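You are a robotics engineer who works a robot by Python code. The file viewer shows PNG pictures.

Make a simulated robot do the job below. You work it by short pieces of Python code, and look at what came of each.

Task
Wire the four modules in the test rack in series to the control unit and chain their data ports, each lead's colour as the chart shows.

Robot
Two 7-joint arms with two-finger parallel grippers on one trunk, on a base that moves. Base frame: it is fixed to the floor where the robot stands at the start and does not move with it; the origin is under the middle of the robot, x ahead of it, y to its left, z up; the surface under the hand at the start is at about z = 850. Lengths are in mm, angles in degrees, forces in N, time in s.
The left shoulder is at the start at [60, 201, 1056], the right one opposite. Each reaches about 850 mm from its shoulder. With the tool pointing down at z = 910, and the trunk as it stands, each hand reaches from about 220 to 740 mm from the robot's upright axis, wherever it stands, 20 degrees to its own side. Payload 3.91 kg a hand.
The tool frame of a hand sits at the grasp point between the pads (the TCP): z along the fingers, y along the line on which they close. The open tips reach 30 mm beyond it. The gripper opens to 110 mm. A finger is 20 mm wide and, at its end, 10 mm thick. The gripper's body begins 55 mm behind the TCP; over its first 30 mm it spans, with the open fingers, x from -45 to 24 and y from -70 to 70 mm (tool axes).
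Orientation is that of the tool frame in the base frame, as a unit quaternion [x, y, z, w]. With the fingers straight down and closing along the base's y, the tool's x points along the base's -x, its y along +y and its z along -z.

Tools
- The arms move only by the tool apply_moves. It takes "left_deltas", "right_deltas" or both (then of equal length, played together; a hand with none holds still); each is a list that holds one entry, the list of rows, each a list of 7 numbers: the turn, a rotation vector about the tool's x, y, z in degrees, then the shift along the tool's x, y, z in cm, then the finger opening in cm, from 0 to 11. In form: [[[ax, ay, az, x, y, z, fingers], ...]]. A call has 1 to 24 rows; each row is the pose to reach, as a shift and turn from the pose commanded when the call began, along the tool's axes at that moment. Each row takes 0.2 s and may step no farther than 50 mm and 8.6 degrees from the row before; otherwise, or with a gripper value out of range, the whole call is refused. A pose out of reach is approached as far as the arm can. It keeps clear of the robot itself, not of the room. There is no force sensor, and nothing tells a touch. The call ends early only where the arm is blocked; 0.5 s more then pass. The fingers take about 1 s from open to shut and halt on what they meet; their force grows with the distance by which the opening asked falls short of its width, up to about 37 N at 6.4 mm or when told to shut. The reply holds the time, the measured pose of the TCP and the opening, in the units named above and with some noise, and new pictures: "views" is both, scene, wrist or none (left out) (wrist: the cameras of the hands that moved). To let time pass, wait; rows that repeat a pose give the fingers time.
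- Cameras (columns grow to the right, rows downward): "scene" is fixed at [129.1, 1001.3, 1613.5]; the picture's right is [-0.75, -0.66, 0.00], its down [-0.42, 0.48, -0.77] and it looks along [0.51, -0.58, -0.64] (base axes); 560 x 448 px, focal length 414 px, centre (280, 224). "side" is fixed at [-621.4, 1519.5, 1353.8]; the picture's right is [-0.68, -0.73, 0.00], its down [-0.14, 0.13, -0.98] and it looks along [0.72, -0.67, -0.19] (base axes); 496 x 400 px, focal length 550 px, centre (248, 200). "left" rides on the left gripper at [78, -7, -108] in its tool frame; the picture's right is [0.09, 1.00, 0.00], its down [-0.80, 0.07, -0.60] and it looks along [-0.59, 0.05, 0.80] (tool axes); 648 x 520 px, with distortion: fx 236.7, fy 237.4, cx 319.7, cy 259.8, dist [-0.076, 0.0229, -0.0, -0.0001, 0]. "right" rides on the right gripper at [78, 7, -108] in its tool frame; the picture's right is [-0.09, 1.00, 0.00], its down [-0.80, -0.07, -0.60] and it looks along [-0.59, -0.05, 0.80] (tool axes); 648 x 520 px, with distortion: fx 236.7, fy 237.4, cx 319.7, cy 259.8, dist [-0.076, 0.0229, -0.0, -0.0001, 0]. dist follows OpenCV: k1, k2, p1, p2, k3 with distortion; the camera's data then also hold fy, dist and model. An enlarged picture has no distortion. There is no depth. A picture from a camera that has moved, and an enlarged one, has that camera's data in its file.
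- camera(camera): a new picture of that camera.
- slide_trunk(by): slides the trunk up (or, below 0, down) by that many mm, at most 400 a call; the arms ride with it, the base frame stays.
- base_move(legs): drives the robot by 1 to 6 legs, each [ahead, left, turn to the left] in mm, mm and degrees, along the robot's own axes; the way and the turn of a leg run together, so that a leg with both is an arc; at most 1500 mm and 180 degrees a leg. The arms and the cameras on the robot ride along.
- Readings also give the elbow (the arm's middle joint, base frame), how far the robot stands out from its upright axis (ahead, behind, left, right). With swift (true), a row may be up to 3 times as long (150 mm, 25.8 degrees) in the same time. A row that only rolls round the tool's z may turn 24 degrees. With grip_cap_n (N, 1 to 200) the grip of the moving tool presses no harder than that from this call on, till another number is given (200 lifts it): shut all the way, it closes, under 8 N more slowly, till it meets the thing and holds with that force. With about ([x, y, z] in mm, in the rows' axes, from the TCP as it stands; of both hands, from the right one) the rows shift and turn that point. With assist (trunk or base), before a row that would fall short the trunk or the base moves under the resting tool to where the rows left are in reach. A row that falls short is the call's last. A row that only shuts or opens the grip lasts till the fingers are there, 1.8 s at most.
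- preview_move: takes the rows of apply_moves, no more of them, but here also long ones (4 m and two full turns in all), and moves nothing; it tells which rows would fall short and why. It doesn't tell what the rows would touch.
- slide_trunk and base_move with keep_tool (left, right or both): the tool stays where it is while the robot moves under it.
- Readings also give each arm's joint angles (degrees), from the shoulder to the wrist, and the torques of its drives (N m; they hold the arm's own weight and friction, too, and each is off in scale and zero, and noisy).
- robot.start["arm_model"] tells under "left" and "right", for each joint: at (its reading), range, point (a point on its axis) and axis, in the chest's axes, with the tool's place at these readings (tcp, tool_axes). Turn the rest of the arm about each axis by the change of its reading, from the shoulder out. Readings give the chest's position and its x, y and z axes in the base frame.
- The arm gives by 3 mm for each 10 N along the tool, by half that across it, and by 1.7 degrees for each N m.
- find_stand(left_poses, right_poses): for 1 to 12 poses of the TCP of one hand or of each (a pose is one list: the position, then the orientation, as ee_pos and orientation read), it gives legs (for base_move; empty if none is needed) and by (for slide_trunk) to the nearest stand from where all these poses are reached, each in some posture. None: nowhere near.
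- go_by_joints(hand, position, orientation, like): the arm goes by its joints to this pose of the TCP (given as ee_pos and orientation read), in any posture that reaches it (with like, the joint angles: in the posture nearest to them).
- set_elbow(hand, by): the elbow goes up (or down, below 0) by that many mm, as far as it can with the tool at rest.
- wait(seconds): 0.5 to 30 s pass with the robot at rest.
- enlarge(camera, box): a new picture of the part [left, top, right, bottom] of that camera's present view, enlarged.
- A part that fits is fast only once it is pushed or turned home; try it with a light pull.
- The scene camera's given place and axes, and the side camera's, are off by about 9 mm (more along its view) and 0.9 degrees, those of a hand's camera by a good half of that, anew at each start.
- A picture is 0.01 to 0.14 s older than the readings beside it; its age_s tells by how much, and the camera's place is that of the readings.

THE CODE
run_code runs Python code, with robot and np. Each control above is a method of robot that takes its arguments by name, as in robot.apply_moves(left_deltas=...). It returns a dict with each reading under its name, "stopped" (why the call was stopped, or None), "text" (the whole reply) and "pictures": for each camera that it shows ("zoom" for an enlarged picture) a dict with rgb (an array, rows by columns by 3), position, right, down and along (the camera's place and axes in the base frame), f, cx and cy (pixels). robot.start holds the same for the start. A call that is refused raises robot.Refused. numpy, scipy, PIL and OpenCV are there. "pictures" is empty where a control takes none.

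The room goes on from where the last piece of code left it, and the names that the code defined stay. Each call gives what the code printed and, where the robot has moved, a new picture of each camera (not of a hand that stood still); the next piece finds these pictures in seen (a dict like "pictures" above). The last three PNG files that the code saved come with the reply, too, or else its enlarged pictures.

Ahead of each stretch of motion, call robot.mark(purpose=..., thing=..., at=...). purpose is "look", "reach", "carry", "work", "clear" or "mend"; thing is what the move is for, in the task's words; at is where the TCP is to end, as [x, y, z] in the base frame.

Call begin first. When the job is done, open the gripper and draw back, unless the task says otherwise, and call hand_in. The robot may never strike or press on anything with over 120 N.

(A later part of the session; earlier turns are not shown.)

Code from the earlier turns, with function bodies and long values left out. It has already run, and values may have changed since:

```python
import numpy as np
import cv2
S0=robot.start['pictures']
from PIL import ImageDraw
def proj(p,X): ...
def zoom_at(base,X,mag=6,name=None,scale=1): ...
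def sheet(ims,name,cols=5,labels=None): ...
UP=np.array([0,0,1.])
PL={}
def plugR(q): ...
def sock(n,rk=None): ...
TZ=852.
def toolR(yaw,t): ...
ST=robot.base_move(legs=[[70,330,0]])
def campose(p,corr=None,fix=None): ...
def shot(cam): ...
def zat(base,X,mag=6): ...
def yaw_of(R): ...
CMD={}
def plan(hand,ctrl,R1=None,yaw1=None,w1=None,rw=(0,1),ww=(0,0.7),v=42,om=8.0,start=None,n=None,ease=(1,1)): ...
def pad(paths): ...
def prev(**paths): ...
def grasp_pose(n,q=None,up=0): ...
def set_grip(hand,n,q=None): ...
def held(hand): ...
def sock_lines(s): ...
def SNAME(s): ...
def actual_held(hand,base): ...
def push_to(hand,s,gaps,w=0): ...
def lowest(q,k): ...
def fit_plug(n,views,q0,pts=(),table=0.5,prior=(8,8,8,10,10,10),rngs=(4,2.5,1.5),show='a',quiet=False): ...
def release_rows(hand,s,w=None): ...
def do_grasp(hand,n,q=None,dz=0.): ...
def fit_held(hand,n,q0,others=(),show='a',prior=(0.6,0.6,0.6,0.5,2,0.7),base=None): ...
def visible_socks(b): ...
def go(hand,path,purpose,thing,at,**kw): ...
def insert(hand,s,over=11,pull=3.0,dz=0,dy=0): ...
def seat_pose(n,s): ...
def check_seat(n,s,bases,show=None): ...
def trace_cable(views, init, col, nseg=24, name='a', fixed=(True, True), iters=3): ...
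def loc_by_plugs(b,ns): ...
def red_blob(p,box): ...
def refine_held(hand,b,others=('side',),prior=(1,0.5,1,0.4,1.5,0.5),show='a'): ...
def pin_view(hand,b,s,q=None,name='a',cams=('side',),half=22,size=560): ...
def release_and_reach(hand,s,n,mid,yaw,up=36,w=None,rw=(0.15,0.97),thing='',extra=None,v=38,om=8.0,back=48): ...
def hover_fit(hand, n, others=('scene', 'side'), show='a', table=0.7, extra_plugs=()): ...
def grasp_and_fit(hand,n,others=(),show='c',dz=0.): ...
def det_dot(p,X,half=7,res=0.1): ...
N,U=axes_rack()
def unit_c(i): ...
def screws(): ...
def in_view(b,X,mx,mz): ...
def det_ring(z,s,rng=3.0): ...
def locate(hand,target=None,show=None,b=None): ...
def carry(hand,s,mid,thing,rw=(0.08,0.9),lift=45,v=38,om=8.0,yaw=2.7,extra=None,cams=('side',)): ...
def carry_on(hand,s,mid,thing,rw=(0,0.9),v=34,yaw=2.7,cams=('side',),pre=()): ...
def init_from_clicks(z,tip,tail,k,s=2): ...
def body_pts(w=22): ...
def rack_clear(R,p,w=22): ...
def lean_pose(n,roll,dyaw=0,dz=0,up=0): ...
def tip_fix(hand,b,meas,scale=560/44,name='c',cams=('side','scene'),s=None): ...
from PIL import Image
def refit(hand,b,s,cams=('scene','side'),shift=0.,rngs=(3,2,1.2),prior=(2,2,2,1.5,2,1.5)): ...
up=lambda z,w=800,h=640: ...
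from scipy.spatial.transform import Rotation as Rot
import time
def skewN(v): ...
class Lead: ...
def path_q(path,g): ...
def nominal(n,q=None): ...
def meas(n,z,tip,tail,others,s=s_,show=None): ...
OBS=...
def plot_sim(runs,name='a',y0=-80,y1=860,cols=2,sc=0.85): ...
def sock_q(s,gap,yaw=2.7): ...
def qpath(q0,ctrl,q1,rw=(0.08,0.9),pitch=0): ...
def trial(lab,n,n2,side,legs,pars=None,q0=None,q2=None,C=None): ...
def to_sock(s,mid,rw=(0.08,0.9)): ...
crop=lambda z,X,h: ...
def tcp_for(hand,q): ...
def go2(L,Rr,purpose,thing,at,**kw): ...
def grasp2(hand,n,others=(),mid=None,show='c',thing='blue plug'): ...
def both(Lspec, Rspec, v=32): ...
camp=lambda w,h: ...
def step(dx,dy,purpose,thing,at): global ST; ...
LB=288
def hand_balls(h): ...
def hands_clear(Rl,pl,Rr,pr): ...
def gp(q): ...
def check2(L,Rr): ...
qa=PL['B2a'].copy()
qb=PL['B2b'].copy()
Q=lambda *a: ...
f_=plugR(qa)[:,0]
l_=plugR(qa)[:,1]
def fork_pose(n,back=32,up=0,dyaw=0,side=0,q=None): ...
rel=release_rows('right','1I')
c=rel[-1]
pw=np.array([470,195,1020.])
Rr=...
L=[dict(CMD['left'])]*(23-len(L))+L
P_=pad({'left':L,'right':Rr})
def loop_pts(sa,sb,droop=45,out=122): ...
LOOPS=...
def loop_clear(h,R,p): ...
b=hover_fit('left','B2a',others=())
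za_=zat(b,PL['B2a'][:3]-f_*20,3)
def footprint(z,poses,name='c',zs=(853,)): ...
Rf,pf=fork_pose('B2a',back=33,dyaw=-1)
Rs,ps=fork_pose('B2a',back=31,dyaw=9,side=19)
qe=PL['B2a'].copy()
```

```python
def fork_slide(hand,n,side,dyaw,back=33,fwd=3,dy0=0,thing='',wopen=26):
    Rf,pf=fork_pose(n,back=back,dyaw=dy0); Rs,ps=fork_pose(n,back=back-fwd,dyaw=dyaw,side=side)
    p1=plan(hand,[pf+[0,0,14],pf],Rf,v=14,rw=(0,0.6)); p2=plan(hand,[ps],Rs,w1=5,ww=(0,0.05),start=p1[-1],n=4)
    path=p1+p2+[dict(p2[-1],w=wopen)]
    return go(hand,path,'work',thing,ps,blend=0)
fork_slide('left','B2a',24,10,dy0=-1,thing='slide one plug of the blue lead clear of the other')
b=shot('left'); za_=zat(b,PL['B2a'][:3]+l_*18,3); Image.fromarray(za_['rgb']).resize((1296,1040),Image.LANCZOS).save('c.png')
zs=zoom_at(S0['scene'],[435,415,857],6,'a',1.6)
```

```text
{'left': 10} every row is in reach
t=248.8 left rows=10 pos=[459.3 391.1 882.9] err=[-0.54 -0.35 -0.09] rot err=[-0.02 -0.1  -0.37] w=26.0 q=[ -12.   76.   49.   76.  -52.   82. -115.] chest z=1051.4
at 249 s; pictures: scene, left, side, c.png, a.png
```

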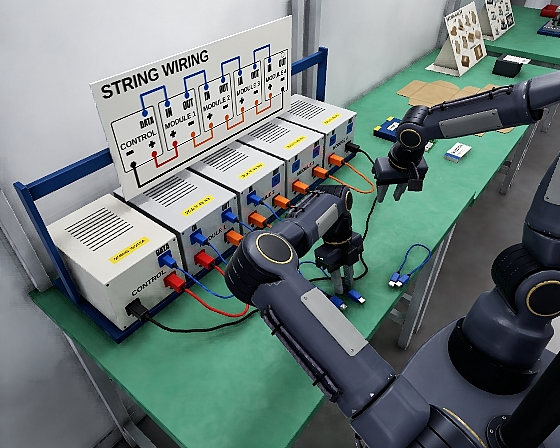

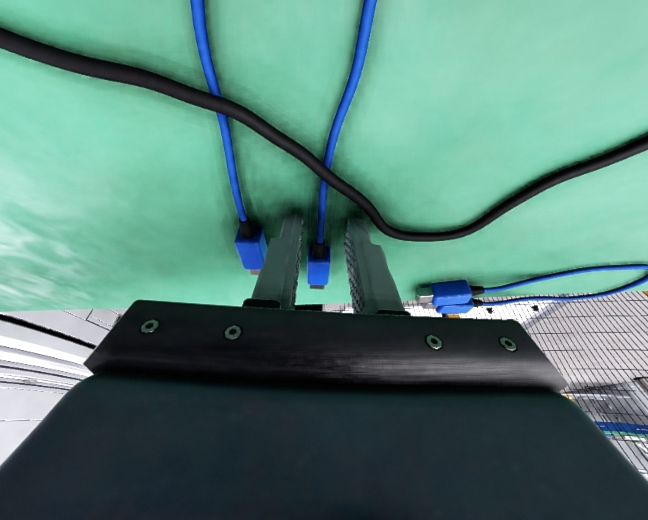

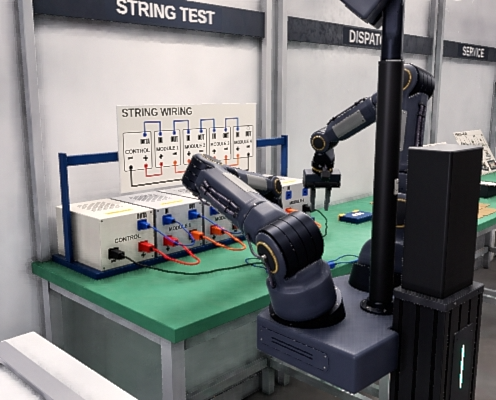

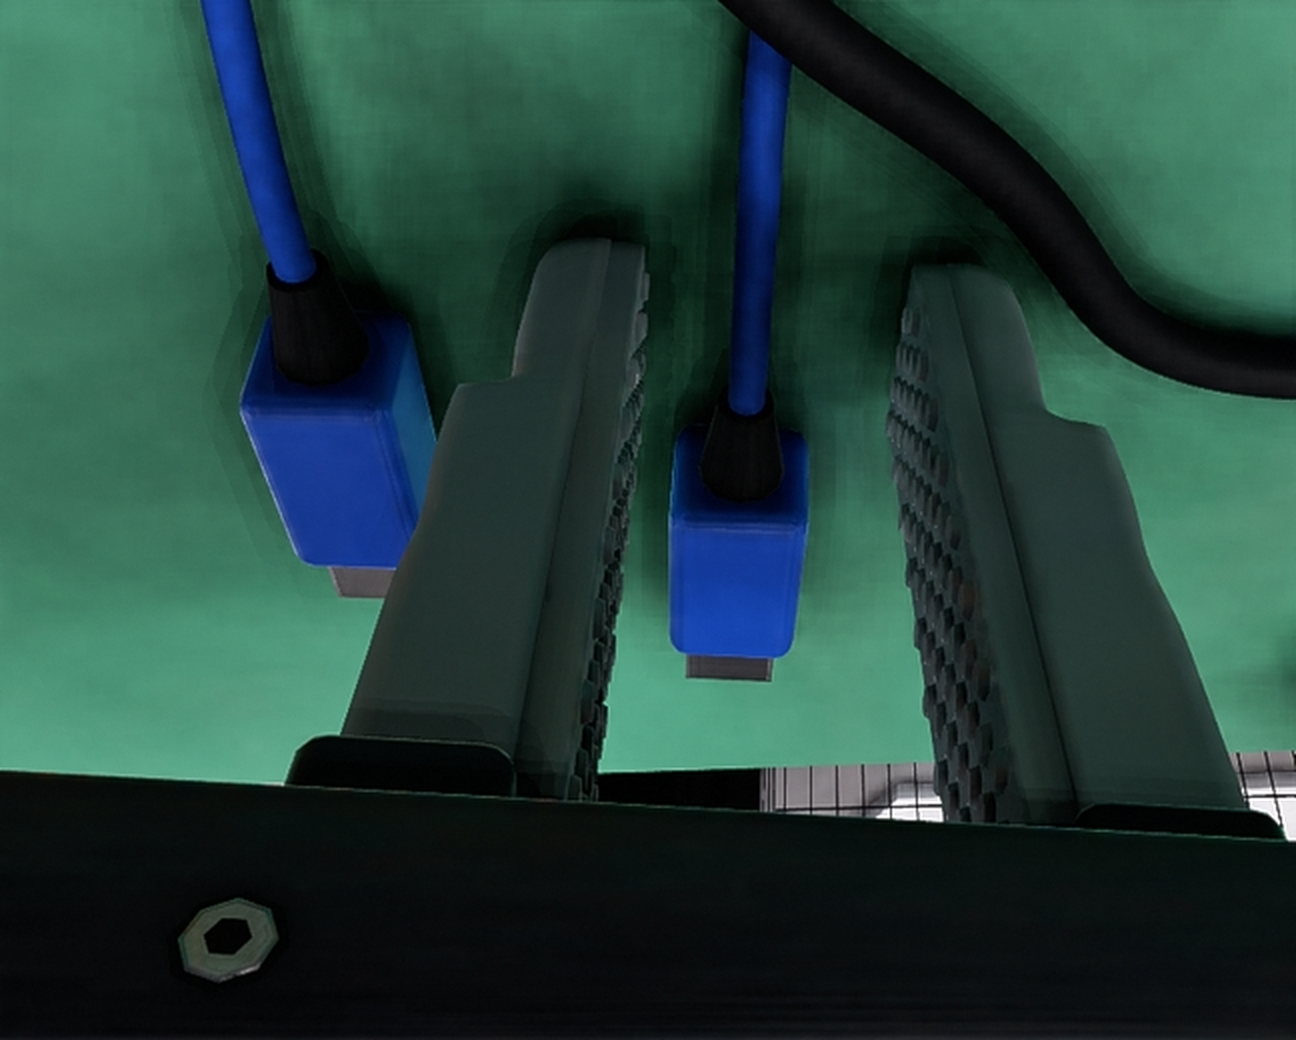

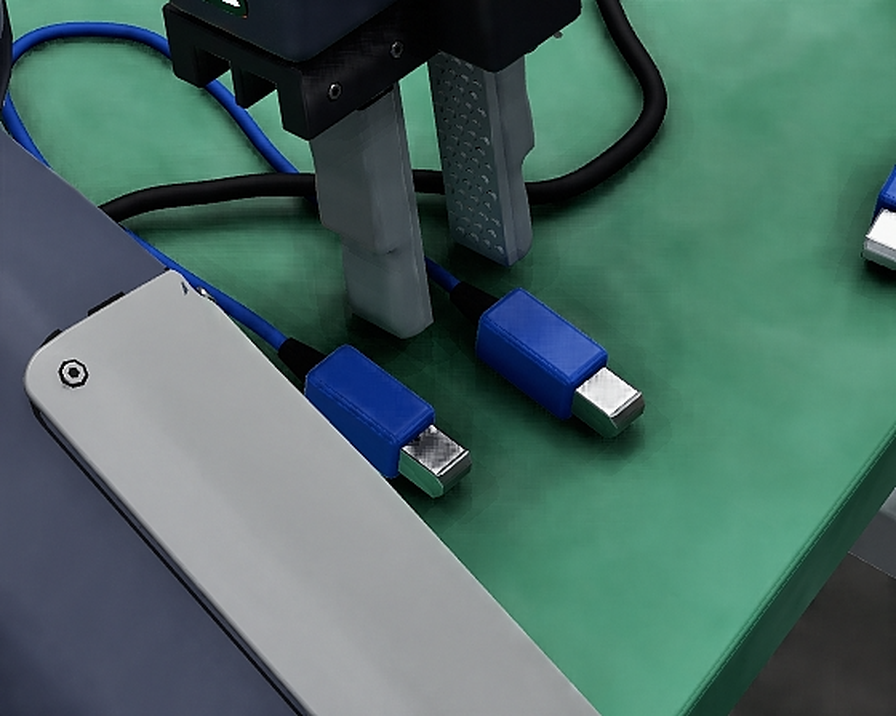

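```python
q0=init_from_clicks(zs,(628,418),(455,292),'D',s=1.6); q0[3]+=360*round((-190-q0[3])/360)
PL['B2a']=fit_plug('B2a',[zs],q0,prior=(3,3,1,4,2,2),rngs=(2.5,1.5,1),show=None)
b=hover_fit('left','B2a',others=('scene',))
PL['B2b']=fit_plug('B2b',[zs,zat(b,PL['B2b'][:3],4)],PL['B2b'],prior=(3,3,1,4,2,2),rngs=(2.5,1.5,1),show=None)
def slide_grasp(hand,n,others=(),thing=''):
    q=PL[n].copy(); q[4:]=0; q[2]=TZ+8; PL[n]=q; Rg,pg=grasp_pose(n)
    path=plan(hand,[pg-plugR(q)[:,0]*18,pg],Rg,v=13,rw=(0,0.5))
    go(hand,path+[dict(path[-1],w=0)],'reach',thing,pg,blend=0)
    w=ST[hand+'_width']; assert 12.5<w<17.5,w
    q0=q.copy(); c=CMD[hand]; q0[:3]-=c['R'][:,1]*((q0[:3]-c['p'])@c['R'][:,1])
    b,q=fit_held(hand,n,q0,others,show='c',prior=(1,1,0.7,0.5,0.8,0.7)); set_grip(hand,n,q); return b
b=slide_grasp('left','B2a',others=('scene',),thing='blue lead for module 2 OUT to module 3 IN')
```

```text
length 54.3
B2a [ 418.09  399.63  857.29 -186.63   -0.07   -0.14] sd [0.34 0.45 0.54 1.61 1.66 1.81] low -0.0 [(57, 0.04)]
B2a [ 418.03  399.8   857.45 -186.99   -0.46   -0.84] sd [0.4  0.65 0.81 1.84 2.22 3.  ] low -0.0 [(58, 0.05)]
sync left [-0.44  0.87  0.2 ] [ 0.03 -0.02 -0.16]
B2a [ 418.07  399.59  857.19 -186.63   -0.01   -0.33] sd [0.3  0.4  0.49 0.63 1.14 1.34] low -0.1 hand edges 49 0.05
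B2b [ 439.5   441.88  857.24 -186.17    0.16   -0.16] sd [0.2  0.11 0.16 0.75 1.01 1.2 ] low -0.1 [(48, 0.08), (45, 0.05)]
{'left': 4} every row is in reach
t=250.5 left rows=4 pos=[430.  400.3 882.5] err=[ 0.9   1.99 -0.49] rot err=[ 0.11 -0.12  0.02] w=14.9 q=[ -11.   73.   49.   83.  -52.   79. -109.] chest z=1051.4
B2a [ 416.14  399.67  857.02 -186.45   -0.19    0.3 ] sd [0.47 0.11 0.33 0.41 0.75 0.61] low -0.3 [(51, 0.17), (30, 0.31)]
grip [-5.36  0.15 28.56] [ 0.3  -0.19  0.18]
at 251 s; pictures: scene, left, side, a.png, c.png
```

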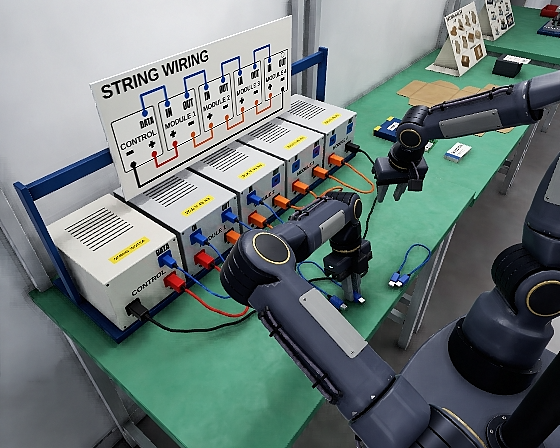

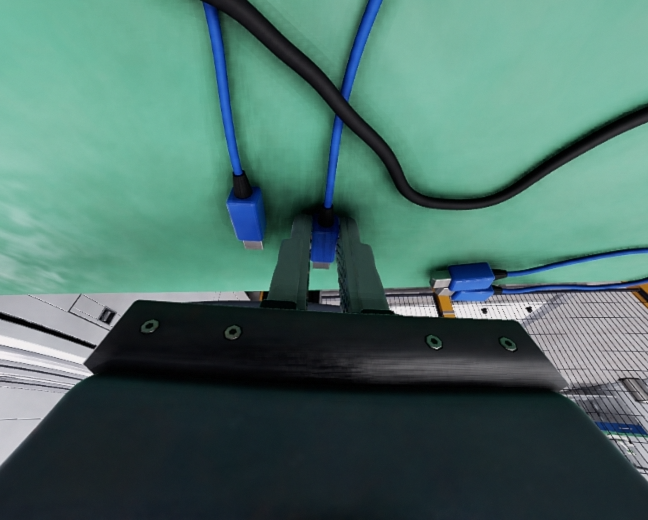

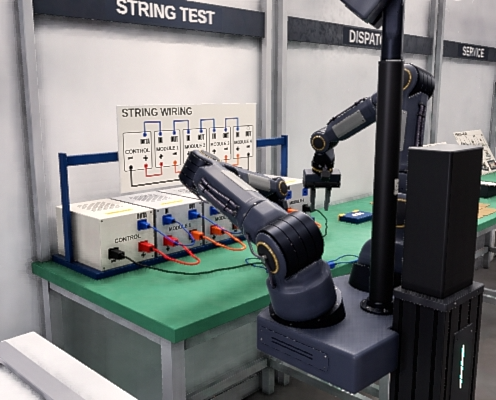

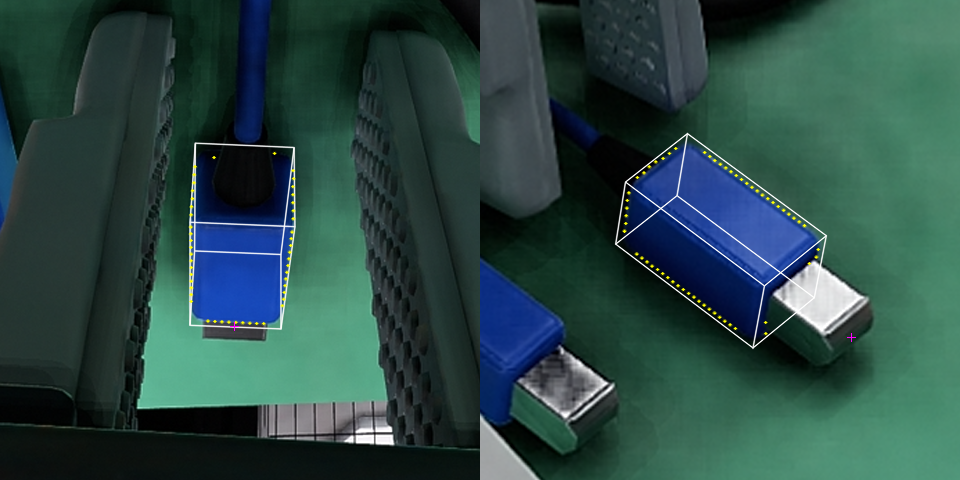

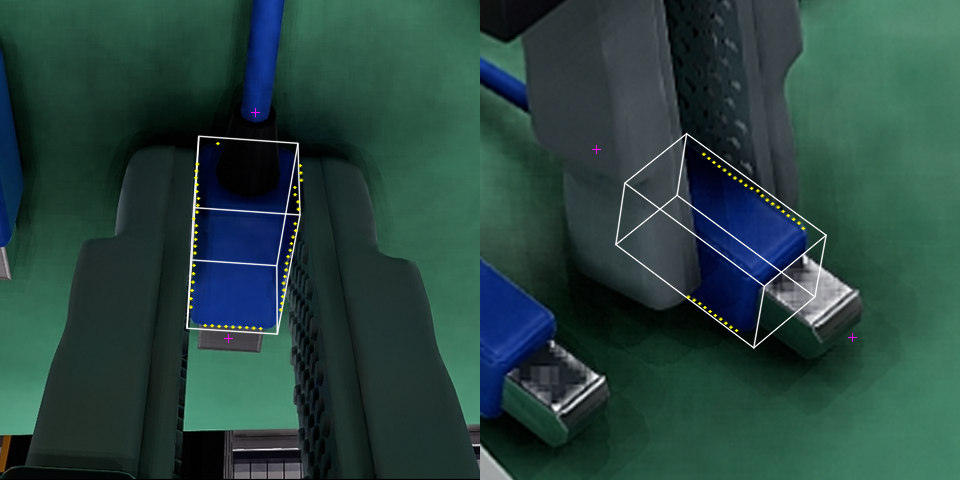

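```python
qa=held('left').copy(); qa[3]=PL['B2a'][3]; qa[0]+=2; qb=PL['B2b'].copy(); qb[3]+=360*round((qa[3]-qb[3])/360)
zt=zoom_at(S0['scene'],[500,410,853],4); C3=[qa[:3]+[28,-3,0],(490,388,853),(533,374,852),(560,370,852),(582,384,852),(583,409,852),(563,426,852),(539,431,852),(504,435,852),qb[:3]+[28,-3,0]]
runs=[]
for lab,legs in (('1',[([],Q(338,412,868,-183),(0,1)),([[355,385,878],[405,378,882],[455,415,884],[488,510,884]],Q(490,628,886,-8),(0.0,0.93))]),
                 ('2',[([],Q(338,420,868,-180),(0,1)),([[365,400,878],[415,400,882],[462,440,884],[490,520,884]],Q(492,640,886,-8),(0.0,0.9))]),):
    runs.append(trial(lab+' pull','B2a','B2b',-1,legs[:1],q0=qa,q2=qb,C=C3))
    runs.append(trial(lab,'B2a','B2b',-1,legs,q0=qa,q2=qb,C=C3)); print('   clear',[hands_clear(*gp(legs[-1][1]),*gp(o[-1][2])) for o in runs[-1][1]],'min plug distance',[round(min(np.linalg.norm(q[:2]-f[:2]) for q,X,f in o)) for o in runs[-1][1]])
plot_sim(runs,y0=230,y1=700,cols=4,sc=1.0)
```

```text
1 pull 105 320 [412. 470. 857. 140.  -1.   1.] max roll on way 1
1 pull 105 200 [398. 479. 857. 143.  -1.   1.] max roll on way 1
1 105 320 [428. 467. 857. -58.  -1.   1.] max roll on way 2
1 105 200 [423. 472. 857. -59.  -1.   2.] max roll on way 3
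   clear [20, 15] min plug distance [46, 51]
2 pull 105 320 [404. 475. 857. 147.  -1.   1.] max roll on way 1
2 pull 105 200 [391. 483. 857. 149.  -1.   1.] max roll on way 1
2 105 320 [424. 472. 857. -60.  -1.   1.] max roll on way 2
2 105 200 [417. 477. 857. -62.  -1.   2.] max roll on way 3
   clear [24, 19] min plug distance [50, 50]
at 251 s; pictures: a.png
```

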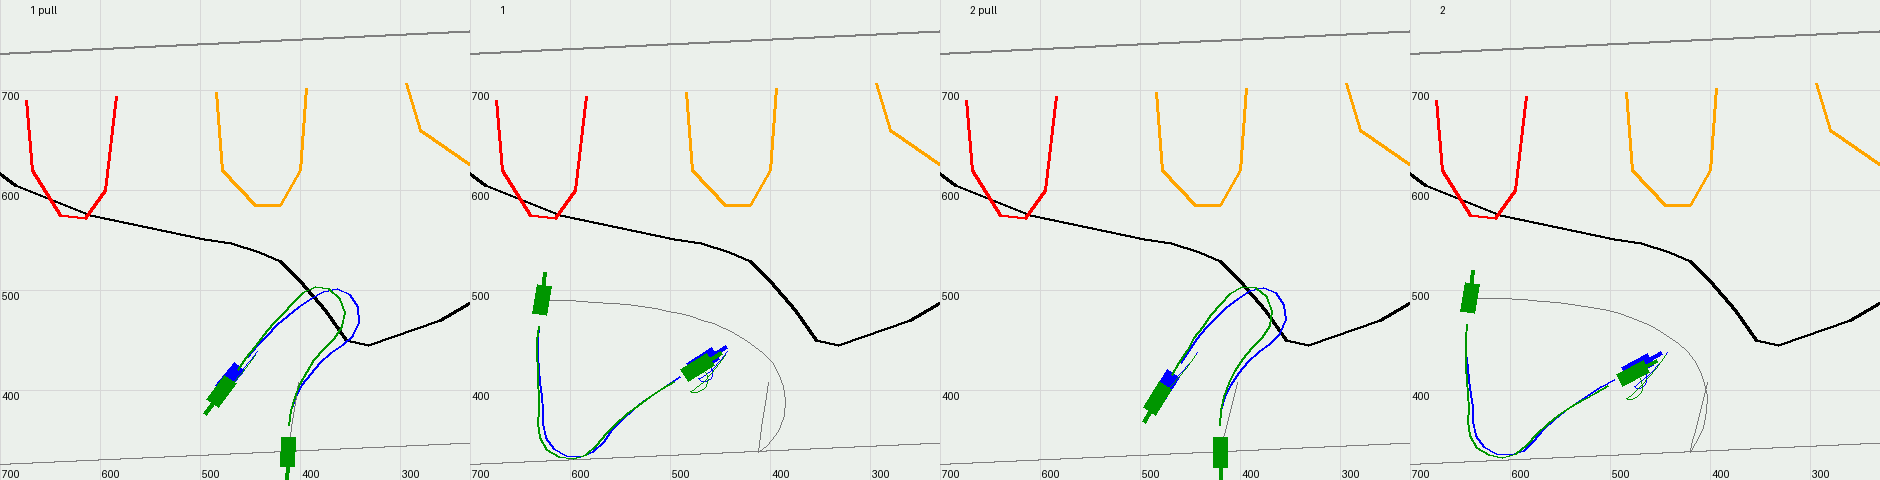

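```python
def kpath(q0,keys,step=8.0,v=26):
    K=np.array([q0[:4]]+[list(k) for k in keys],float); s=np.r_[0,np.cumsum(np.maximum(np.linalg.norm(np.diff(K[:,:3],axis=0),axis=1)/v,np.abs(np.diff(K[:,3]))/step))]
    from scipy.interpolate import CubicSpline
    cs=CubicSpline(s,K,bc_type='natural'); t=np.linspace(0,s[-1],600); Qs=cs(t)
    cost=np.r_[0,np.cumsum(np.maximum(np.linalg.norm(np.diff(Qs[:,:3],axis=0),axis=1)/v,np.abs(np.diff(Qs[:,3]))/step))]; m=1
    while True:
        st=np.ones(m+3); st[0]=0.5; st[-1]=0.4; st[-2]=0.8
        if st.sum()>=cost[-1]: break
        m+=1
    ts=np.cumsum(st)/st.sum()*cost[-1]
    return [np.r_[cs(np.interp(x,cost,t)),0,0] for x in ts]
def film(lab,side,q0,q2,C,qs,par=(105,280),every=2,y0=230,y1=720,sc=1.3,x1=620,x0=240):
    S=Lead('D',side,*par,L=LB,mu=0.9); q0=q0.copy(); q0[4:]=0; S.start(q0,q2,C); o=S.move(qs,step=6)
    im=Image.new('RGB',(int((y1-y0)*sc),int((x1-x0)*sc)),(240,240,240)); d=ImageDraw.Draw(im); T=lambda p:((y1-p[1])*sc,(x1-p[0])*sc)
    for y in range(0,900,100): d.line([T((790,y)),T((200,y))],fill=(215,215,215)); d.text((T((x0+12,y))[0]+2,T((x0+12,y))[1]),str(y),fill='black')
    for x in range(300,700,100): d.line([T((x,y0)),T((x,y1))],fill=(215,215,215)); d.text((2,T((x,0))[1]),str(x),fill='black')
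    d.line([T((322,800)),T((363,-80))],fill='gray',width=2); d.line([T(p) for p in OBS['K']],fill='black',width=5)
    import colorsys
    for i,(q,X,f) in enumerate(o):
        if i%every and i!=len(o)-1: continue
        col=tuple(int(220*c_) for c_ in colorsys.hsv_to_rgb(0.8*i/len(o),1,1)); d.line([T(p) for p in X],fill=col,width=2)
        for qq in(q,f): R=plugR(qq); d.line([T(qq[:3]-R[:,0]*28),T(qq[:3]+R[:,0]*28)],fill=col,width=4)
    d.text((40,4),lab,fill='black'); f=o[-1][2]
    print(lab,len(qs),'rows; free',f.round(),'max roll',round(max(abs(f_[5]) for q,X,f_ in o)),'min dist',round(min(np.linalg.norm(q[:2]-f_[:2]) for q,X,f_ in o)),'clear',hands_clear(*gp(qs[-1]),*gp(f)),'min x',round(min(f_[0] for q,X,f_ in o)))
    return np.array(im),o
ks={'A':[(385,408,866,-175),(360,415,870,-152),(385,400,878,-125),(440,412,884,-92),(482,480,886,-50),(494,570,886,-20),(490,635,886,-8)],
    'B':[(388,415,866,-180),(360,435,870,-165),(375,420,878,-135),(430,425,884,-98),(478,490,886,-52),(494,570,886,-22),(490,640,886,-8)],
    'C':[(398,402,866,-170),(395,395,874,-145),(440,400,884,-105),(485,470,886,-55),(498,570,886,-20),(495,640,886,-8)]}
res={k:film(k,-1,qa,qb,C3,kpath(qa,v)) for k,v in ks.items()}; sheet([r_[0] for r_ in res.values()],'a',3)
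```

```text
A 25 rows; free [388. 472. 857. -76.  -1.   1.] max roll 3 min dist 51 clear 12 min x 377
B 26 rows; free [384. 474. 857. -77.  -1.   1.] max roll 2 min dist 46 clear 14 min x 372
C 25 rows; free [413. 455. 857. -69.  -1.   1.] max roll 3 min dist 49 clear 34 min x 402
at 251 s; pictures: a.png
```

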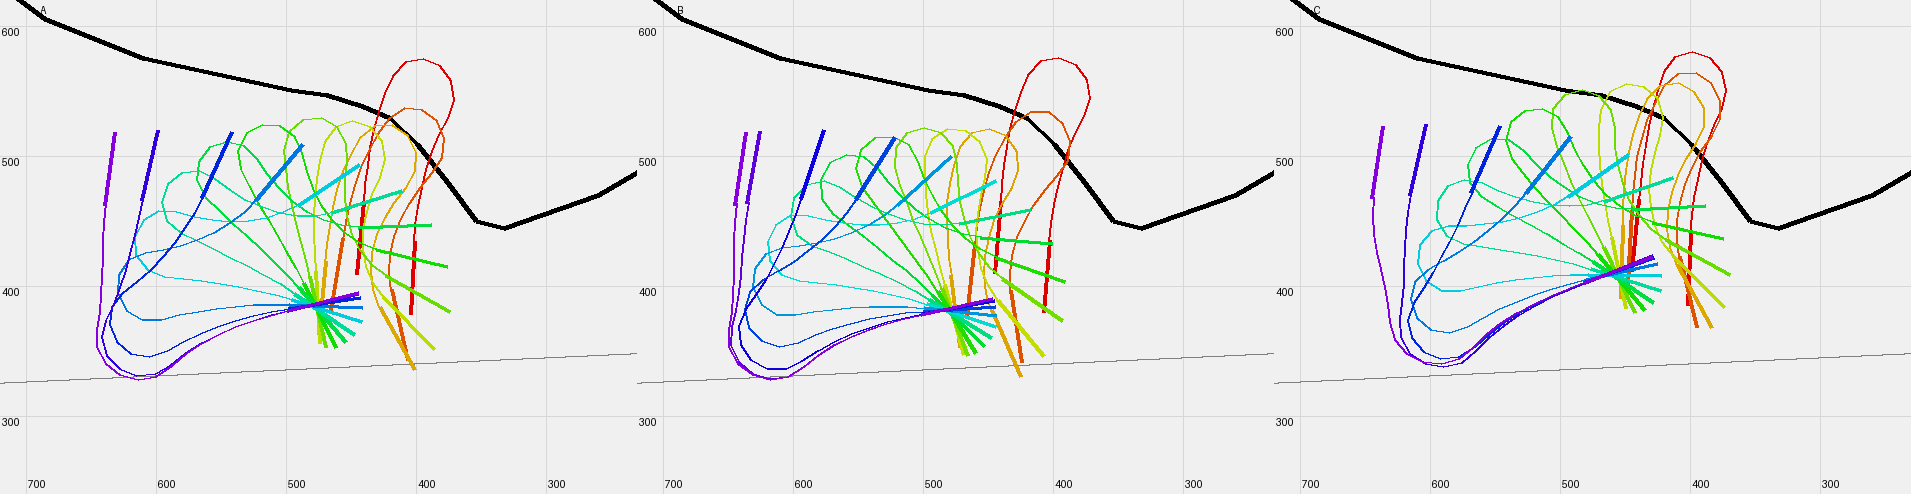

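```python
def q_rows(hand,qs):
    out=[]
    for q in qs:
        R,p=tcp_for(hand,q); out.append(dict(R=R,p=p,w=0,yaw=q[3]+((yaw_of(R)-q[3]+180)%360-180)))
    return out
q0=held('left').copy(); q0[3]+=360*round((-186-q0[3])/360); print(q0,CMD['left']['yaw'])
qs=kpath(q0,[(384,408,865,-174),(362,413,871,-146)],v=20)
L=q_rows('left',qs); print(len(L))
go('left',L,'carry','draw the blue lead out from under the black cable',L[-1]['p'])
zs=zoom_at(S0['scene'],[470,440,857],3.2,'a',2)
```

```text
[ 416.14  399.67  857.02 -186.45   -0.19    0.3 ] -186.6303208196239
7
{'left': 7} every row is in reach
t=252.4 left rows=7 pos=[372.1 420.9 896. ] err=[-0.64  0.68 -1.02] rot err=[ 0.39  0.08 -0.12] w=14.9 q=[ -8.  61.  47. 104. -47.  59. -65.] chest z=1053.8
at 253 s; pictures: scene, left, side, a.png
```

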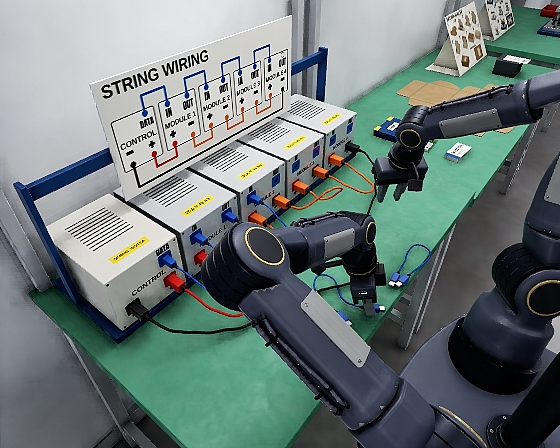

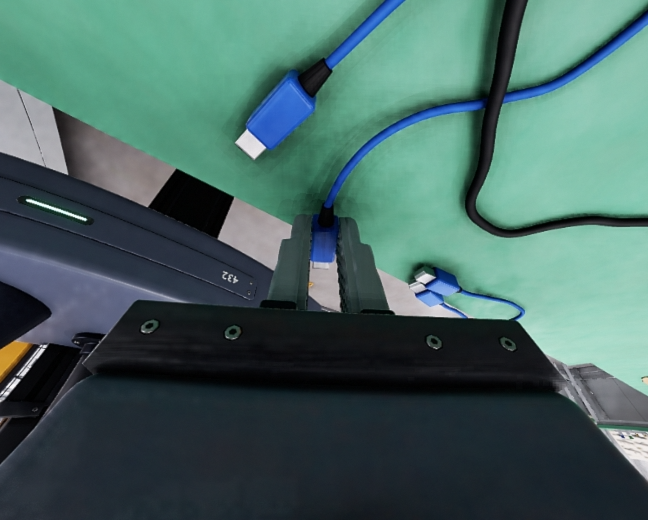

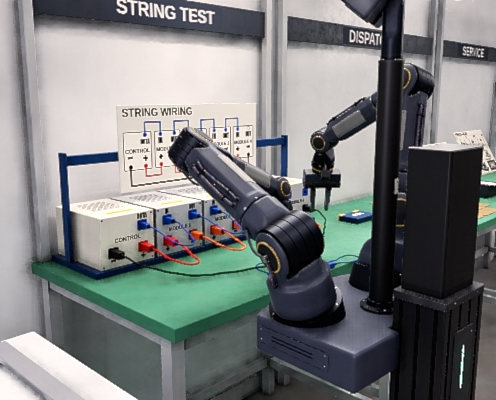

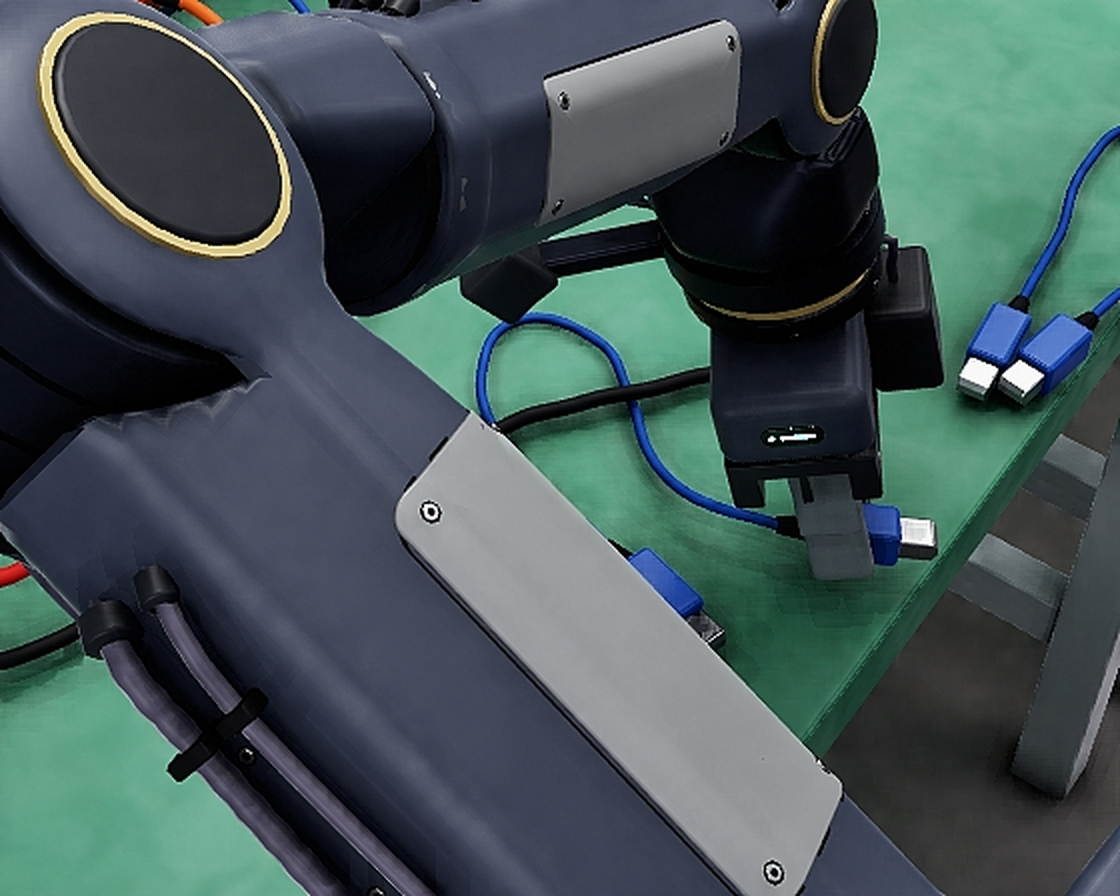

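```python
bl=shot('left'); br=shot('right')
def ortho(views,x0=320,x1=640,y0=200,y1=640,res=0.7,z=853):
    ys=np.arange(y1,y0,-res); xs=np.arange(x1,x0,-res); G=np.stack(np.broadcast_arrays(xs[:,None],ys[None,:],z),-1).astype(float); outs=[]
    for p in views:
        R,o=campose(p); Gf=G.reshape(-1,3); uv=proj(p,Gf).reshape(G.shape[0],-1,2).astype(np.float32)-0.5; dep=((Gf-o)@R[:,2]).reshape(G.shape[:2]); rr=np.linalg.norm((Gf-o)@R[:,:2],axis=1).reshape(G.shape[:2])
        im=cv2.remap(p['rgb'],uv[...,0],uv[...,1],cv2.INTER_LINEAR); im[(dep<1)|(rr>2.2*dep)]=0; im=Image.fromarray(im); d=ImageDraw.Draw(im)
        for y in range(0,1000,50):
            for x in range(300,801,50):
                u,v=(y1-y)/res,(x1-x)/res; d.line([u-3,v,u+3,v],fill='white'); d.line([u,v-3,u,v+3],fill='white')
            d.text(((y1-y)/res-8,im.height-12),str(y),fill='yellow')
        for x in range(300,801,50): d.text((2,(x1-x)/res),str(x),fill='yellow')
        outs.append(np.array(im))
    return outs
sheet(ortho([zoom_at(S0['scene'],[480,420,853],2.2),zoom_at(S0['side'],[500,480,853],3.5),bl,br]),'a',2)
zoom_at(S0['side'],[490,450,860],6,'c',2)
```

```text
at 253 s; pictures: a.png, c.png
```

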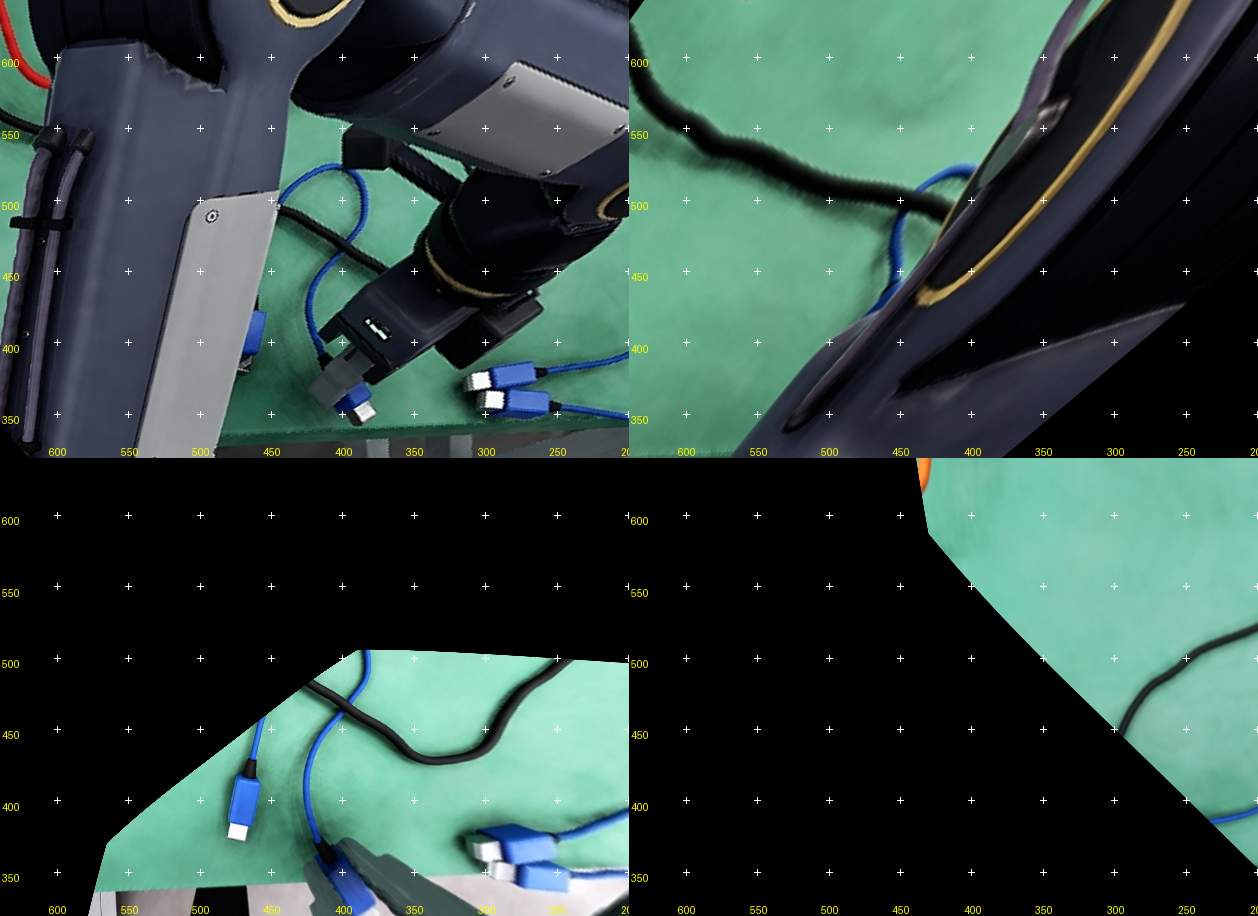

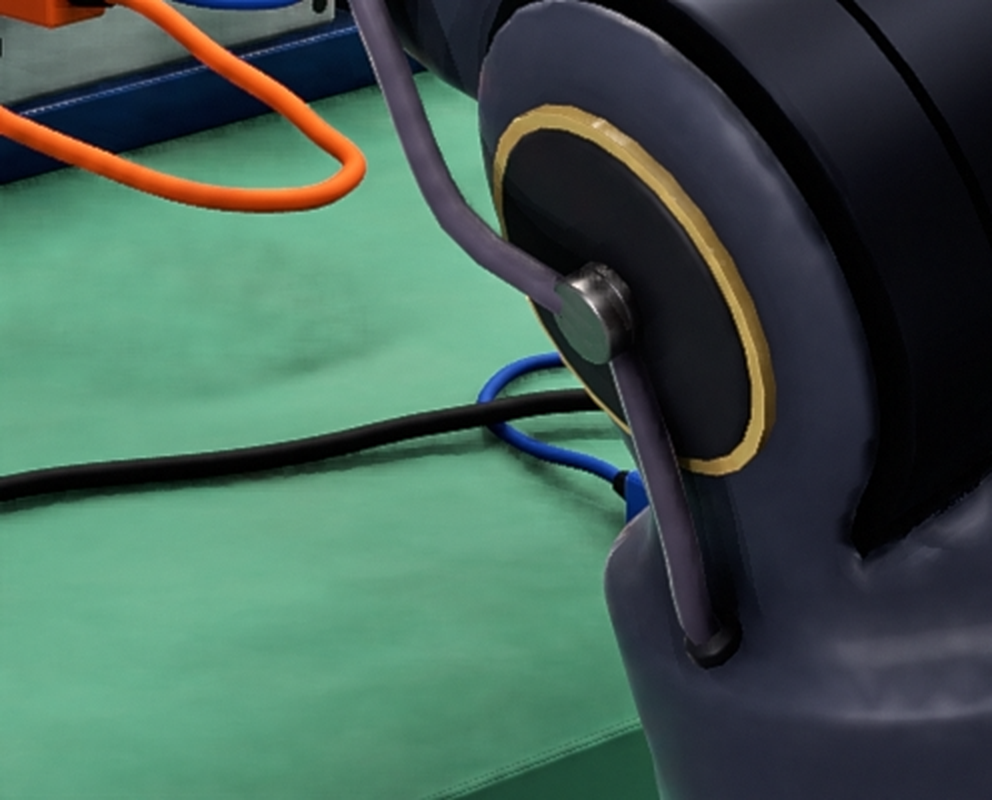

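```python
def resamp(C,n):
    from scipy.interpolate import CubicSpline
    C=np.array(C,float); s=np.r_[0,np.cumsum(np.linalg.norm(np.diff(C,axis=0),axis=1))]; D=CubicSpline(s,C)(np.linspace(0,s[-1],400)); a=np.r_[0,np.cumsum(np.linalg.norm(np.diff(D,axis=0),axis=1))]
    return np.column_stack([np.interp(np.linspace(0,a[-1],n+1),a,D[:,i]) for i in range(3)])
class Duo(Lead):
    def black(s,C,mu2=1.0,wK=2.25,M=40):
        s.Y=resamp(C,M); s.Y0=s.Y.copy(); s.Y0[:,2]=TZ+3; s.lk=np.linalg.norm(np.diff(s.Y0,axis=0),axis=1); s.mu2=mu2; s.mk=wK*s.lk.mean(); s.M=M+1
        D2=np.diff(np.eye(s.M),2,axis=0); s.Bk=np.kron(D2.T@D2*wK*105**3/s.lk.mean()**3,np.eye(3)); s.NK=np.full(s.M,s.mk); s.cf={}
    def contacts(s,A,Y):
        a0=A[:-1,None]; da=np.diff(A,axis=0)[:,None]; b0=Y[None,:-1]; db=np.diff(Y,axis=0)[None]; r=a0-b0
        aa=(da*da).sum(-1); bb=(db*db).sum(-1); ab=(da*db).sum(-1); ar=(da*r).sum(-1); br_=(db*r).sum(-1)
        u=np.clip((ab*br_-ar*bb)/(aa*bb-ab*ab+1e-6),0,1); v=np.clip((ab*u+br_)/bb,0,1); u=np.clip((ab*v-ar)/aa,0,1)
        dv=r+u[...,None]*da-v[...,None]*db; d=np.linalg.norm(dv,axis=-1); out=[]
        for i in range(1,d.shape[0]):
            j=d[i].argmin()
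            if d[i,j]<6.5 and (d[i,j]<=d[max(i-1,1):i+2].min()+1e-9 or d[i,j]<5) and not(u[i,j]>0.999 and i<d.shape[0]-1): out.append((i,j,u[i,j],v[i,j],dv[i,j]/d[i,j],d[i,j]))
        return out
    def relax2(s,it=10):
        kc=s.W*0.8; kk=150.; n=s.n; nP=len(s.P); Z0=np.r_[s.P,s.Y]; nZ=len(Z0); rad=np.r_[s.rad,np.full(s.M,3.)]; m=np.r_[s.m,np.full(s.M,s.mk)]; Nn=np.r_[s.N,s.NK]; pin=np.zeros(nZ); pin[[nP,nP+1,-2,-1]]=500
        for k in range(it):
            Rs,X,P=s.fk(s.th); Z_=np.r_[P,s.Y]; d=Z_-Z0; g=Z_[:,2]-rad-TZ; sl=np.sqrt((d[:,:2]**2).sum(1)+0.01); cw=s.mu*Nn/sl; vi=0.3+pin
            F=vi[:,None]*d; F[:,:2]+=cw[:,None]*d[:,:2]; F[:,2]+=m+kc*np.minimum(g,0); Wm=np.diag(np.column_stack([cw+vi,cw+vi,vi+kc*(g<0.1)]).ravel()); F=F.ravel()
            o=3*nP; F[o:]+=s.Bk@(s.Y-s.Y0).ravel(); Wm[o:,o:]+=s.Bk
            e=np.diff(s.Y,axis=0); le=np.linalg.norm(e,axis=1); t=e/le[:,None]; G=np.zeros((s.M-1,s.M,3)); ii=np.arange(s.M-1); G[ii,ii]=-t; G[ii,ii+1]=t; G=G.reshape(s.M-1,-1); F[o:]+=G.T@(le-s.lk)*800; Wm[o:,o:]+=G.T@G*800
            cs=s.contacts(X,s.Y)
            for i,j,u,v,nr,dist in cs:
                idx=[i-1,i,nP+j,nP+j+1]; w=np.array([1-u,u,-(1-v),-v]); fn=kk*max(5-dist,0); rel=w@d[idx]; T_=np.eye(3)-np.outer(nr,nr); rt=T_@rel
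                fl=s.cf.get(i,fn); c_=s.mu2*fl/np.sqrt(rt@rt+0.01); f=-fn*nr+c_*rt; Hc=kk*np.outer(nr,nr)*(dist<5.3)+c_*T_; I=(np.array(idx)[:,None]*3+np.arange(3)).ravel()
                F[I]+=np.kron(w,f); Wm[np.ix_(I,I)]+=np.kron(np.outer(w,w),Hc)
            s.cf={i:0.6*s.cf.get(i,s.cf.get(i-1,s.cf.get(i+1,0)))+0.4*kk*max(5-dist,0) for i,j,u,v,nr,dist in cs}
            Jb=(-skewN(P[:,None,:]-X[None,:,:])@Rs[None])*s.mask[:,:,None,None]; Jb=Jb.transpose(0,2,1,3).reshape(nP*3,-1); nt=Jb.shape[1]
            J=np.zeros((3*nZ,nt+3*s.M)); J[:o,:nt]=Jb; J[o:,nt:]=np.eye(3*s.M); gr=J.T@F; gr[:nt]+=(s.K*s.th).ravel(); H=J.T@Wm@J; H[:nt,:nt]+=np.diag(s.K.ravel()*1.1)
            dx=-np.linalg.solve(H,gr); mv=np.abs(J@dx).max(); dx*=min(0.9,1.2/max(mv,1e-9))
            s.th=(Rot.from_rotvec(s.th)*Rot.from_rotvec(dx[:nt].reshape(-1,3))).as_rotvec(); s.Y=s.Y+dx[nt:].reshape(-1,3); Nn=0.7*Nn+0.3*np.minimum(kc*np.maximum(-g,0),s.W*1.5)
        Rs,X,P=s.fk(s.th); s.P=P; s.X=X; s.Re=Rs[-1]; s.N=Nn[:nP]; s.NK=Nn[nP:]; s.nc=sum(c_[5]<5.2 for c_ in cs)
    def move2(s,qs,step=1.6):
        out=[]
        for q in qs:
            m=int(max(1,np.ceil(max(np.linalg.norm(q[:3]-s.q[:3])/step,np.abs(q[3:]-s.q[3:]).max()/0.8)))); q0=s.q
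            for t in np.arange(1,m+1)/m: s.setbase(q0+(q-q0)*t); s.relax2(5)
            s.q=q.copy(); out.append((q.copy(),s.X.copy(),s.free(),s.Y.copy(),s.nc))
        return out
def film2(lab,q0,q2,C,CK,qs,par=(105,280),mu2=1.0,every=2,y0=230,y1=720,sc=1.3,x1=620,x0=290):
    S=Duo('D',-1,*par,L=LB,mu=0.9); q0=q0.copy(); q0[4:]=0; S.start(q0,q2,C); S.black(CK,mu2)
    for _ in range(12): S.relax2()
    o=S.move2([q0]+list(qs))
    im=Image.new('RGB',(int((y1-y0)*sc),int((x1-x0)*sc)),(240,240,240)); d=ImageDraw.Draw(im); T=lambda p:((y1-p[1])*sc,(x1-p[0])*sc)
    for y in range(0,900,100): d.line([T((790,y)),T((200,y))],fill=(215,215,215)); d.text((T((x0+12,y))[0]+2,T((x0+12,y))[1]),str(y),fill='black')
    for x in range(300,700,100): d.line([T((x,y0)),T((x,y1))],fill=(215,215,215)); d.text((2,T((x,0))[1]),str(x),fill='black')
    d.line([T((322,800)),T((363,-80))],fill='gray',width=2)
    import colorsys
    for i,(q,X,f,Y,nc) in enumerate(o):
        if i%every and i!=len(o)-1: continue
        col=tuple(int(220*c_) for c_ in colorsys.hsv_to_rgb(0.8*i/len(o),1,1)); d.line([T(p) for p in X],fill=col,width=2); d.line([T(p) for p in Y],fill=tuple(c_//2 for c_ in col),width=3)
        for qq in(q,f): R=plugR(qq); d.line([T(qq[:3]-R[:,0]*28),T(qq[:3]+R[:,0]*28)],fill=col,width=4)
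    d.text((40,4),lab,fill='black'); f=o[-1][2]
    print(lab,len(qs),'rows; free',f.round(),'contacts',[x[4] for x in o],'black top',[int(x[3][:,2].max()-TZ) for x in o],'roll',[int(x[2][5]) for x in o],'min x',round(min(x[2][0] for x in o)))
    return np.array(im),o
Kpre=[(605,685,856),(575,610,852),(562,550,852),(550,496,855),(546,468,858),(538,441,861),(529,420,861),(509,399,861),(479,375,858),(449,353,854),(444,325,852),(462,288,852),(492,260,852),(515,215,852),(540,140,852),(560,80,852)]
t=time.time(); im0,o=film2('replay',qa,qb,C3,Kpre,qs); print(time.time()-t); Image.fromarray(im0).save('a.png')
```

```text
replay 7 rows; free [403. 472. 857. 169.  -1.   1.] contacts [np.int64(2), np.int64(3), np.int64(3), np.int64(4), np.int64(2), np.int64(3), np.int64(3), np.int64(2)] black top [6, 7, 7, 7, 7, 7, 7, 6] roll [0, 0, 1, 1, 1, 1, 1, 1] min x 403
2.1164369583129883
at 253 s; pictures: a.png
```

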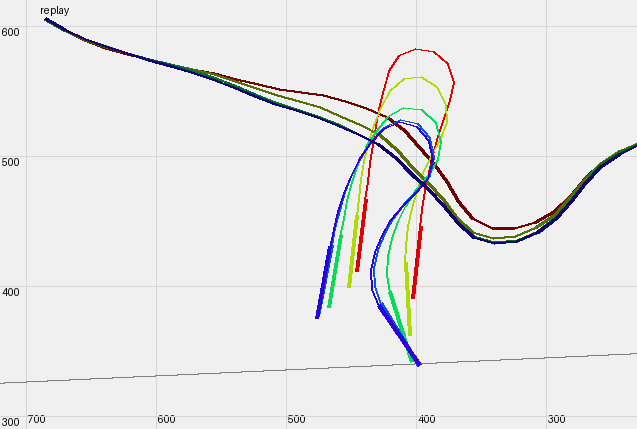

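```python
qh=held('left').copy(); qh[3]+=360*round((-146-qh[3])/360); qf=np.array([398,469,857.3,172-360,0,0.])
C4=[(385,428,870),(410,430,866),(440,420,860),(468,400,857),(495,387,856),(518,398,855),(515,425,854),(492,447,853),(460,457,853),(426,465,857)]
Know=[(605,685,856),(575,625,852),(545,590,852),(520,530,852),(503,480,856),(492,447,861),(465,400,863),(447,368,859),(428,335,854),(435,303,852),(460,286,852),(492,262,852),(515,215,852),(540,140,852),(560,80,852)]
ks={'flat':[(385,400,878,-125),(440,412,884,-92),(482,480,886,-50),(494,570,886,-20),(490,635,886,-8)],
    'up':[(368,415,910,-138),(385,425,960,-120),(420,455,975,-90),(460,515,945,-50),(485,585,900,-20),(490,635,886,-8)],
    'up+y':[(365,425,905,-135),(375,455,955,-112),(405,495,965,-80),(450,545,935,-45),(482,600,898,-20),(490,640,886,-8)]}
res={}
for k,v in ks.items(): res[k]=film2(k,qh,qf,C4,Know,kpath(qh,v),mu2=1.3)
sheet([r_[0] for r_ in res.values()],'a',3)
```

```text
flat 20 rows; free [ 387.  512.  857. -176.   -4. -178.] contacts [np.int64(3), np.int64(3), np.int64(2), np.int64(2), np.int64(2), np.int64(2), np.int64(2), np.int64(2), np.int64(2), np.int64(2), np.int64(2), np.int64(2), np.int64(3), np.int64(3), np.int64(3), np.int64(3), np.int64(4), np.int64(3), np.int64(2), np.int64(3), np.int64(2)] black top [7, 7, 7, 7, 7, 7, 6, 6, 6, 6, 6, 5, 5, 5, 6, 6, 7, 8, 8, 5, 6] roll [1, 1, 1, 0, 0, 0, 0, 0, 0, 0, 0, 0, 0, 0, 1, 1, 2, 4, 127, -176, -177] min x 387
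up 20 rows; free [ 333.  529.  857. -114.    1.   88.] contacts [np.int64(3), np.int64(2), np.int64(1), np.int64(2), np.int64(2), 0, 0, 0, 0, 0, 0, 0, 0, 0, 0, 0, 0, 0, 0, 0, 0] black top [7, 9, 17, 29, 32, 6, 2, 2, 2, 2, 2, 2, 2, 2, 2, 2, 2, 2, 2, 2, 2] roll [1, 0, 0, 2, 24, 72, 73, 41, 37, 38, 39, 42, 47, 55, 59, 60, 82, 89, 91, 89, 88] min x 332
up+y 19 rows; free [339. 538. 857. -97.  -1.   1.] contacts [np.int64(3), np.int64(2), np.int64(2), np.int64(2), np.int64(2), 0, 0, 0, 0, 0, 0, 0, 0, 0, 0, 0, 0, 0, 0, 0] black top [7, 9, 16, 20, 15, 2, 2, 2, 2, 2, 2, 2, 2, 2, 2, 2, 2, 2, 2, 2] roll [1, 0, 0, 2, 38, 65, 47, 37, 36, 36, 38, 41, 48, 49, 45, 33, 4, 2, 1, 1] min x 329
at 253 s; pictures: a.png
```

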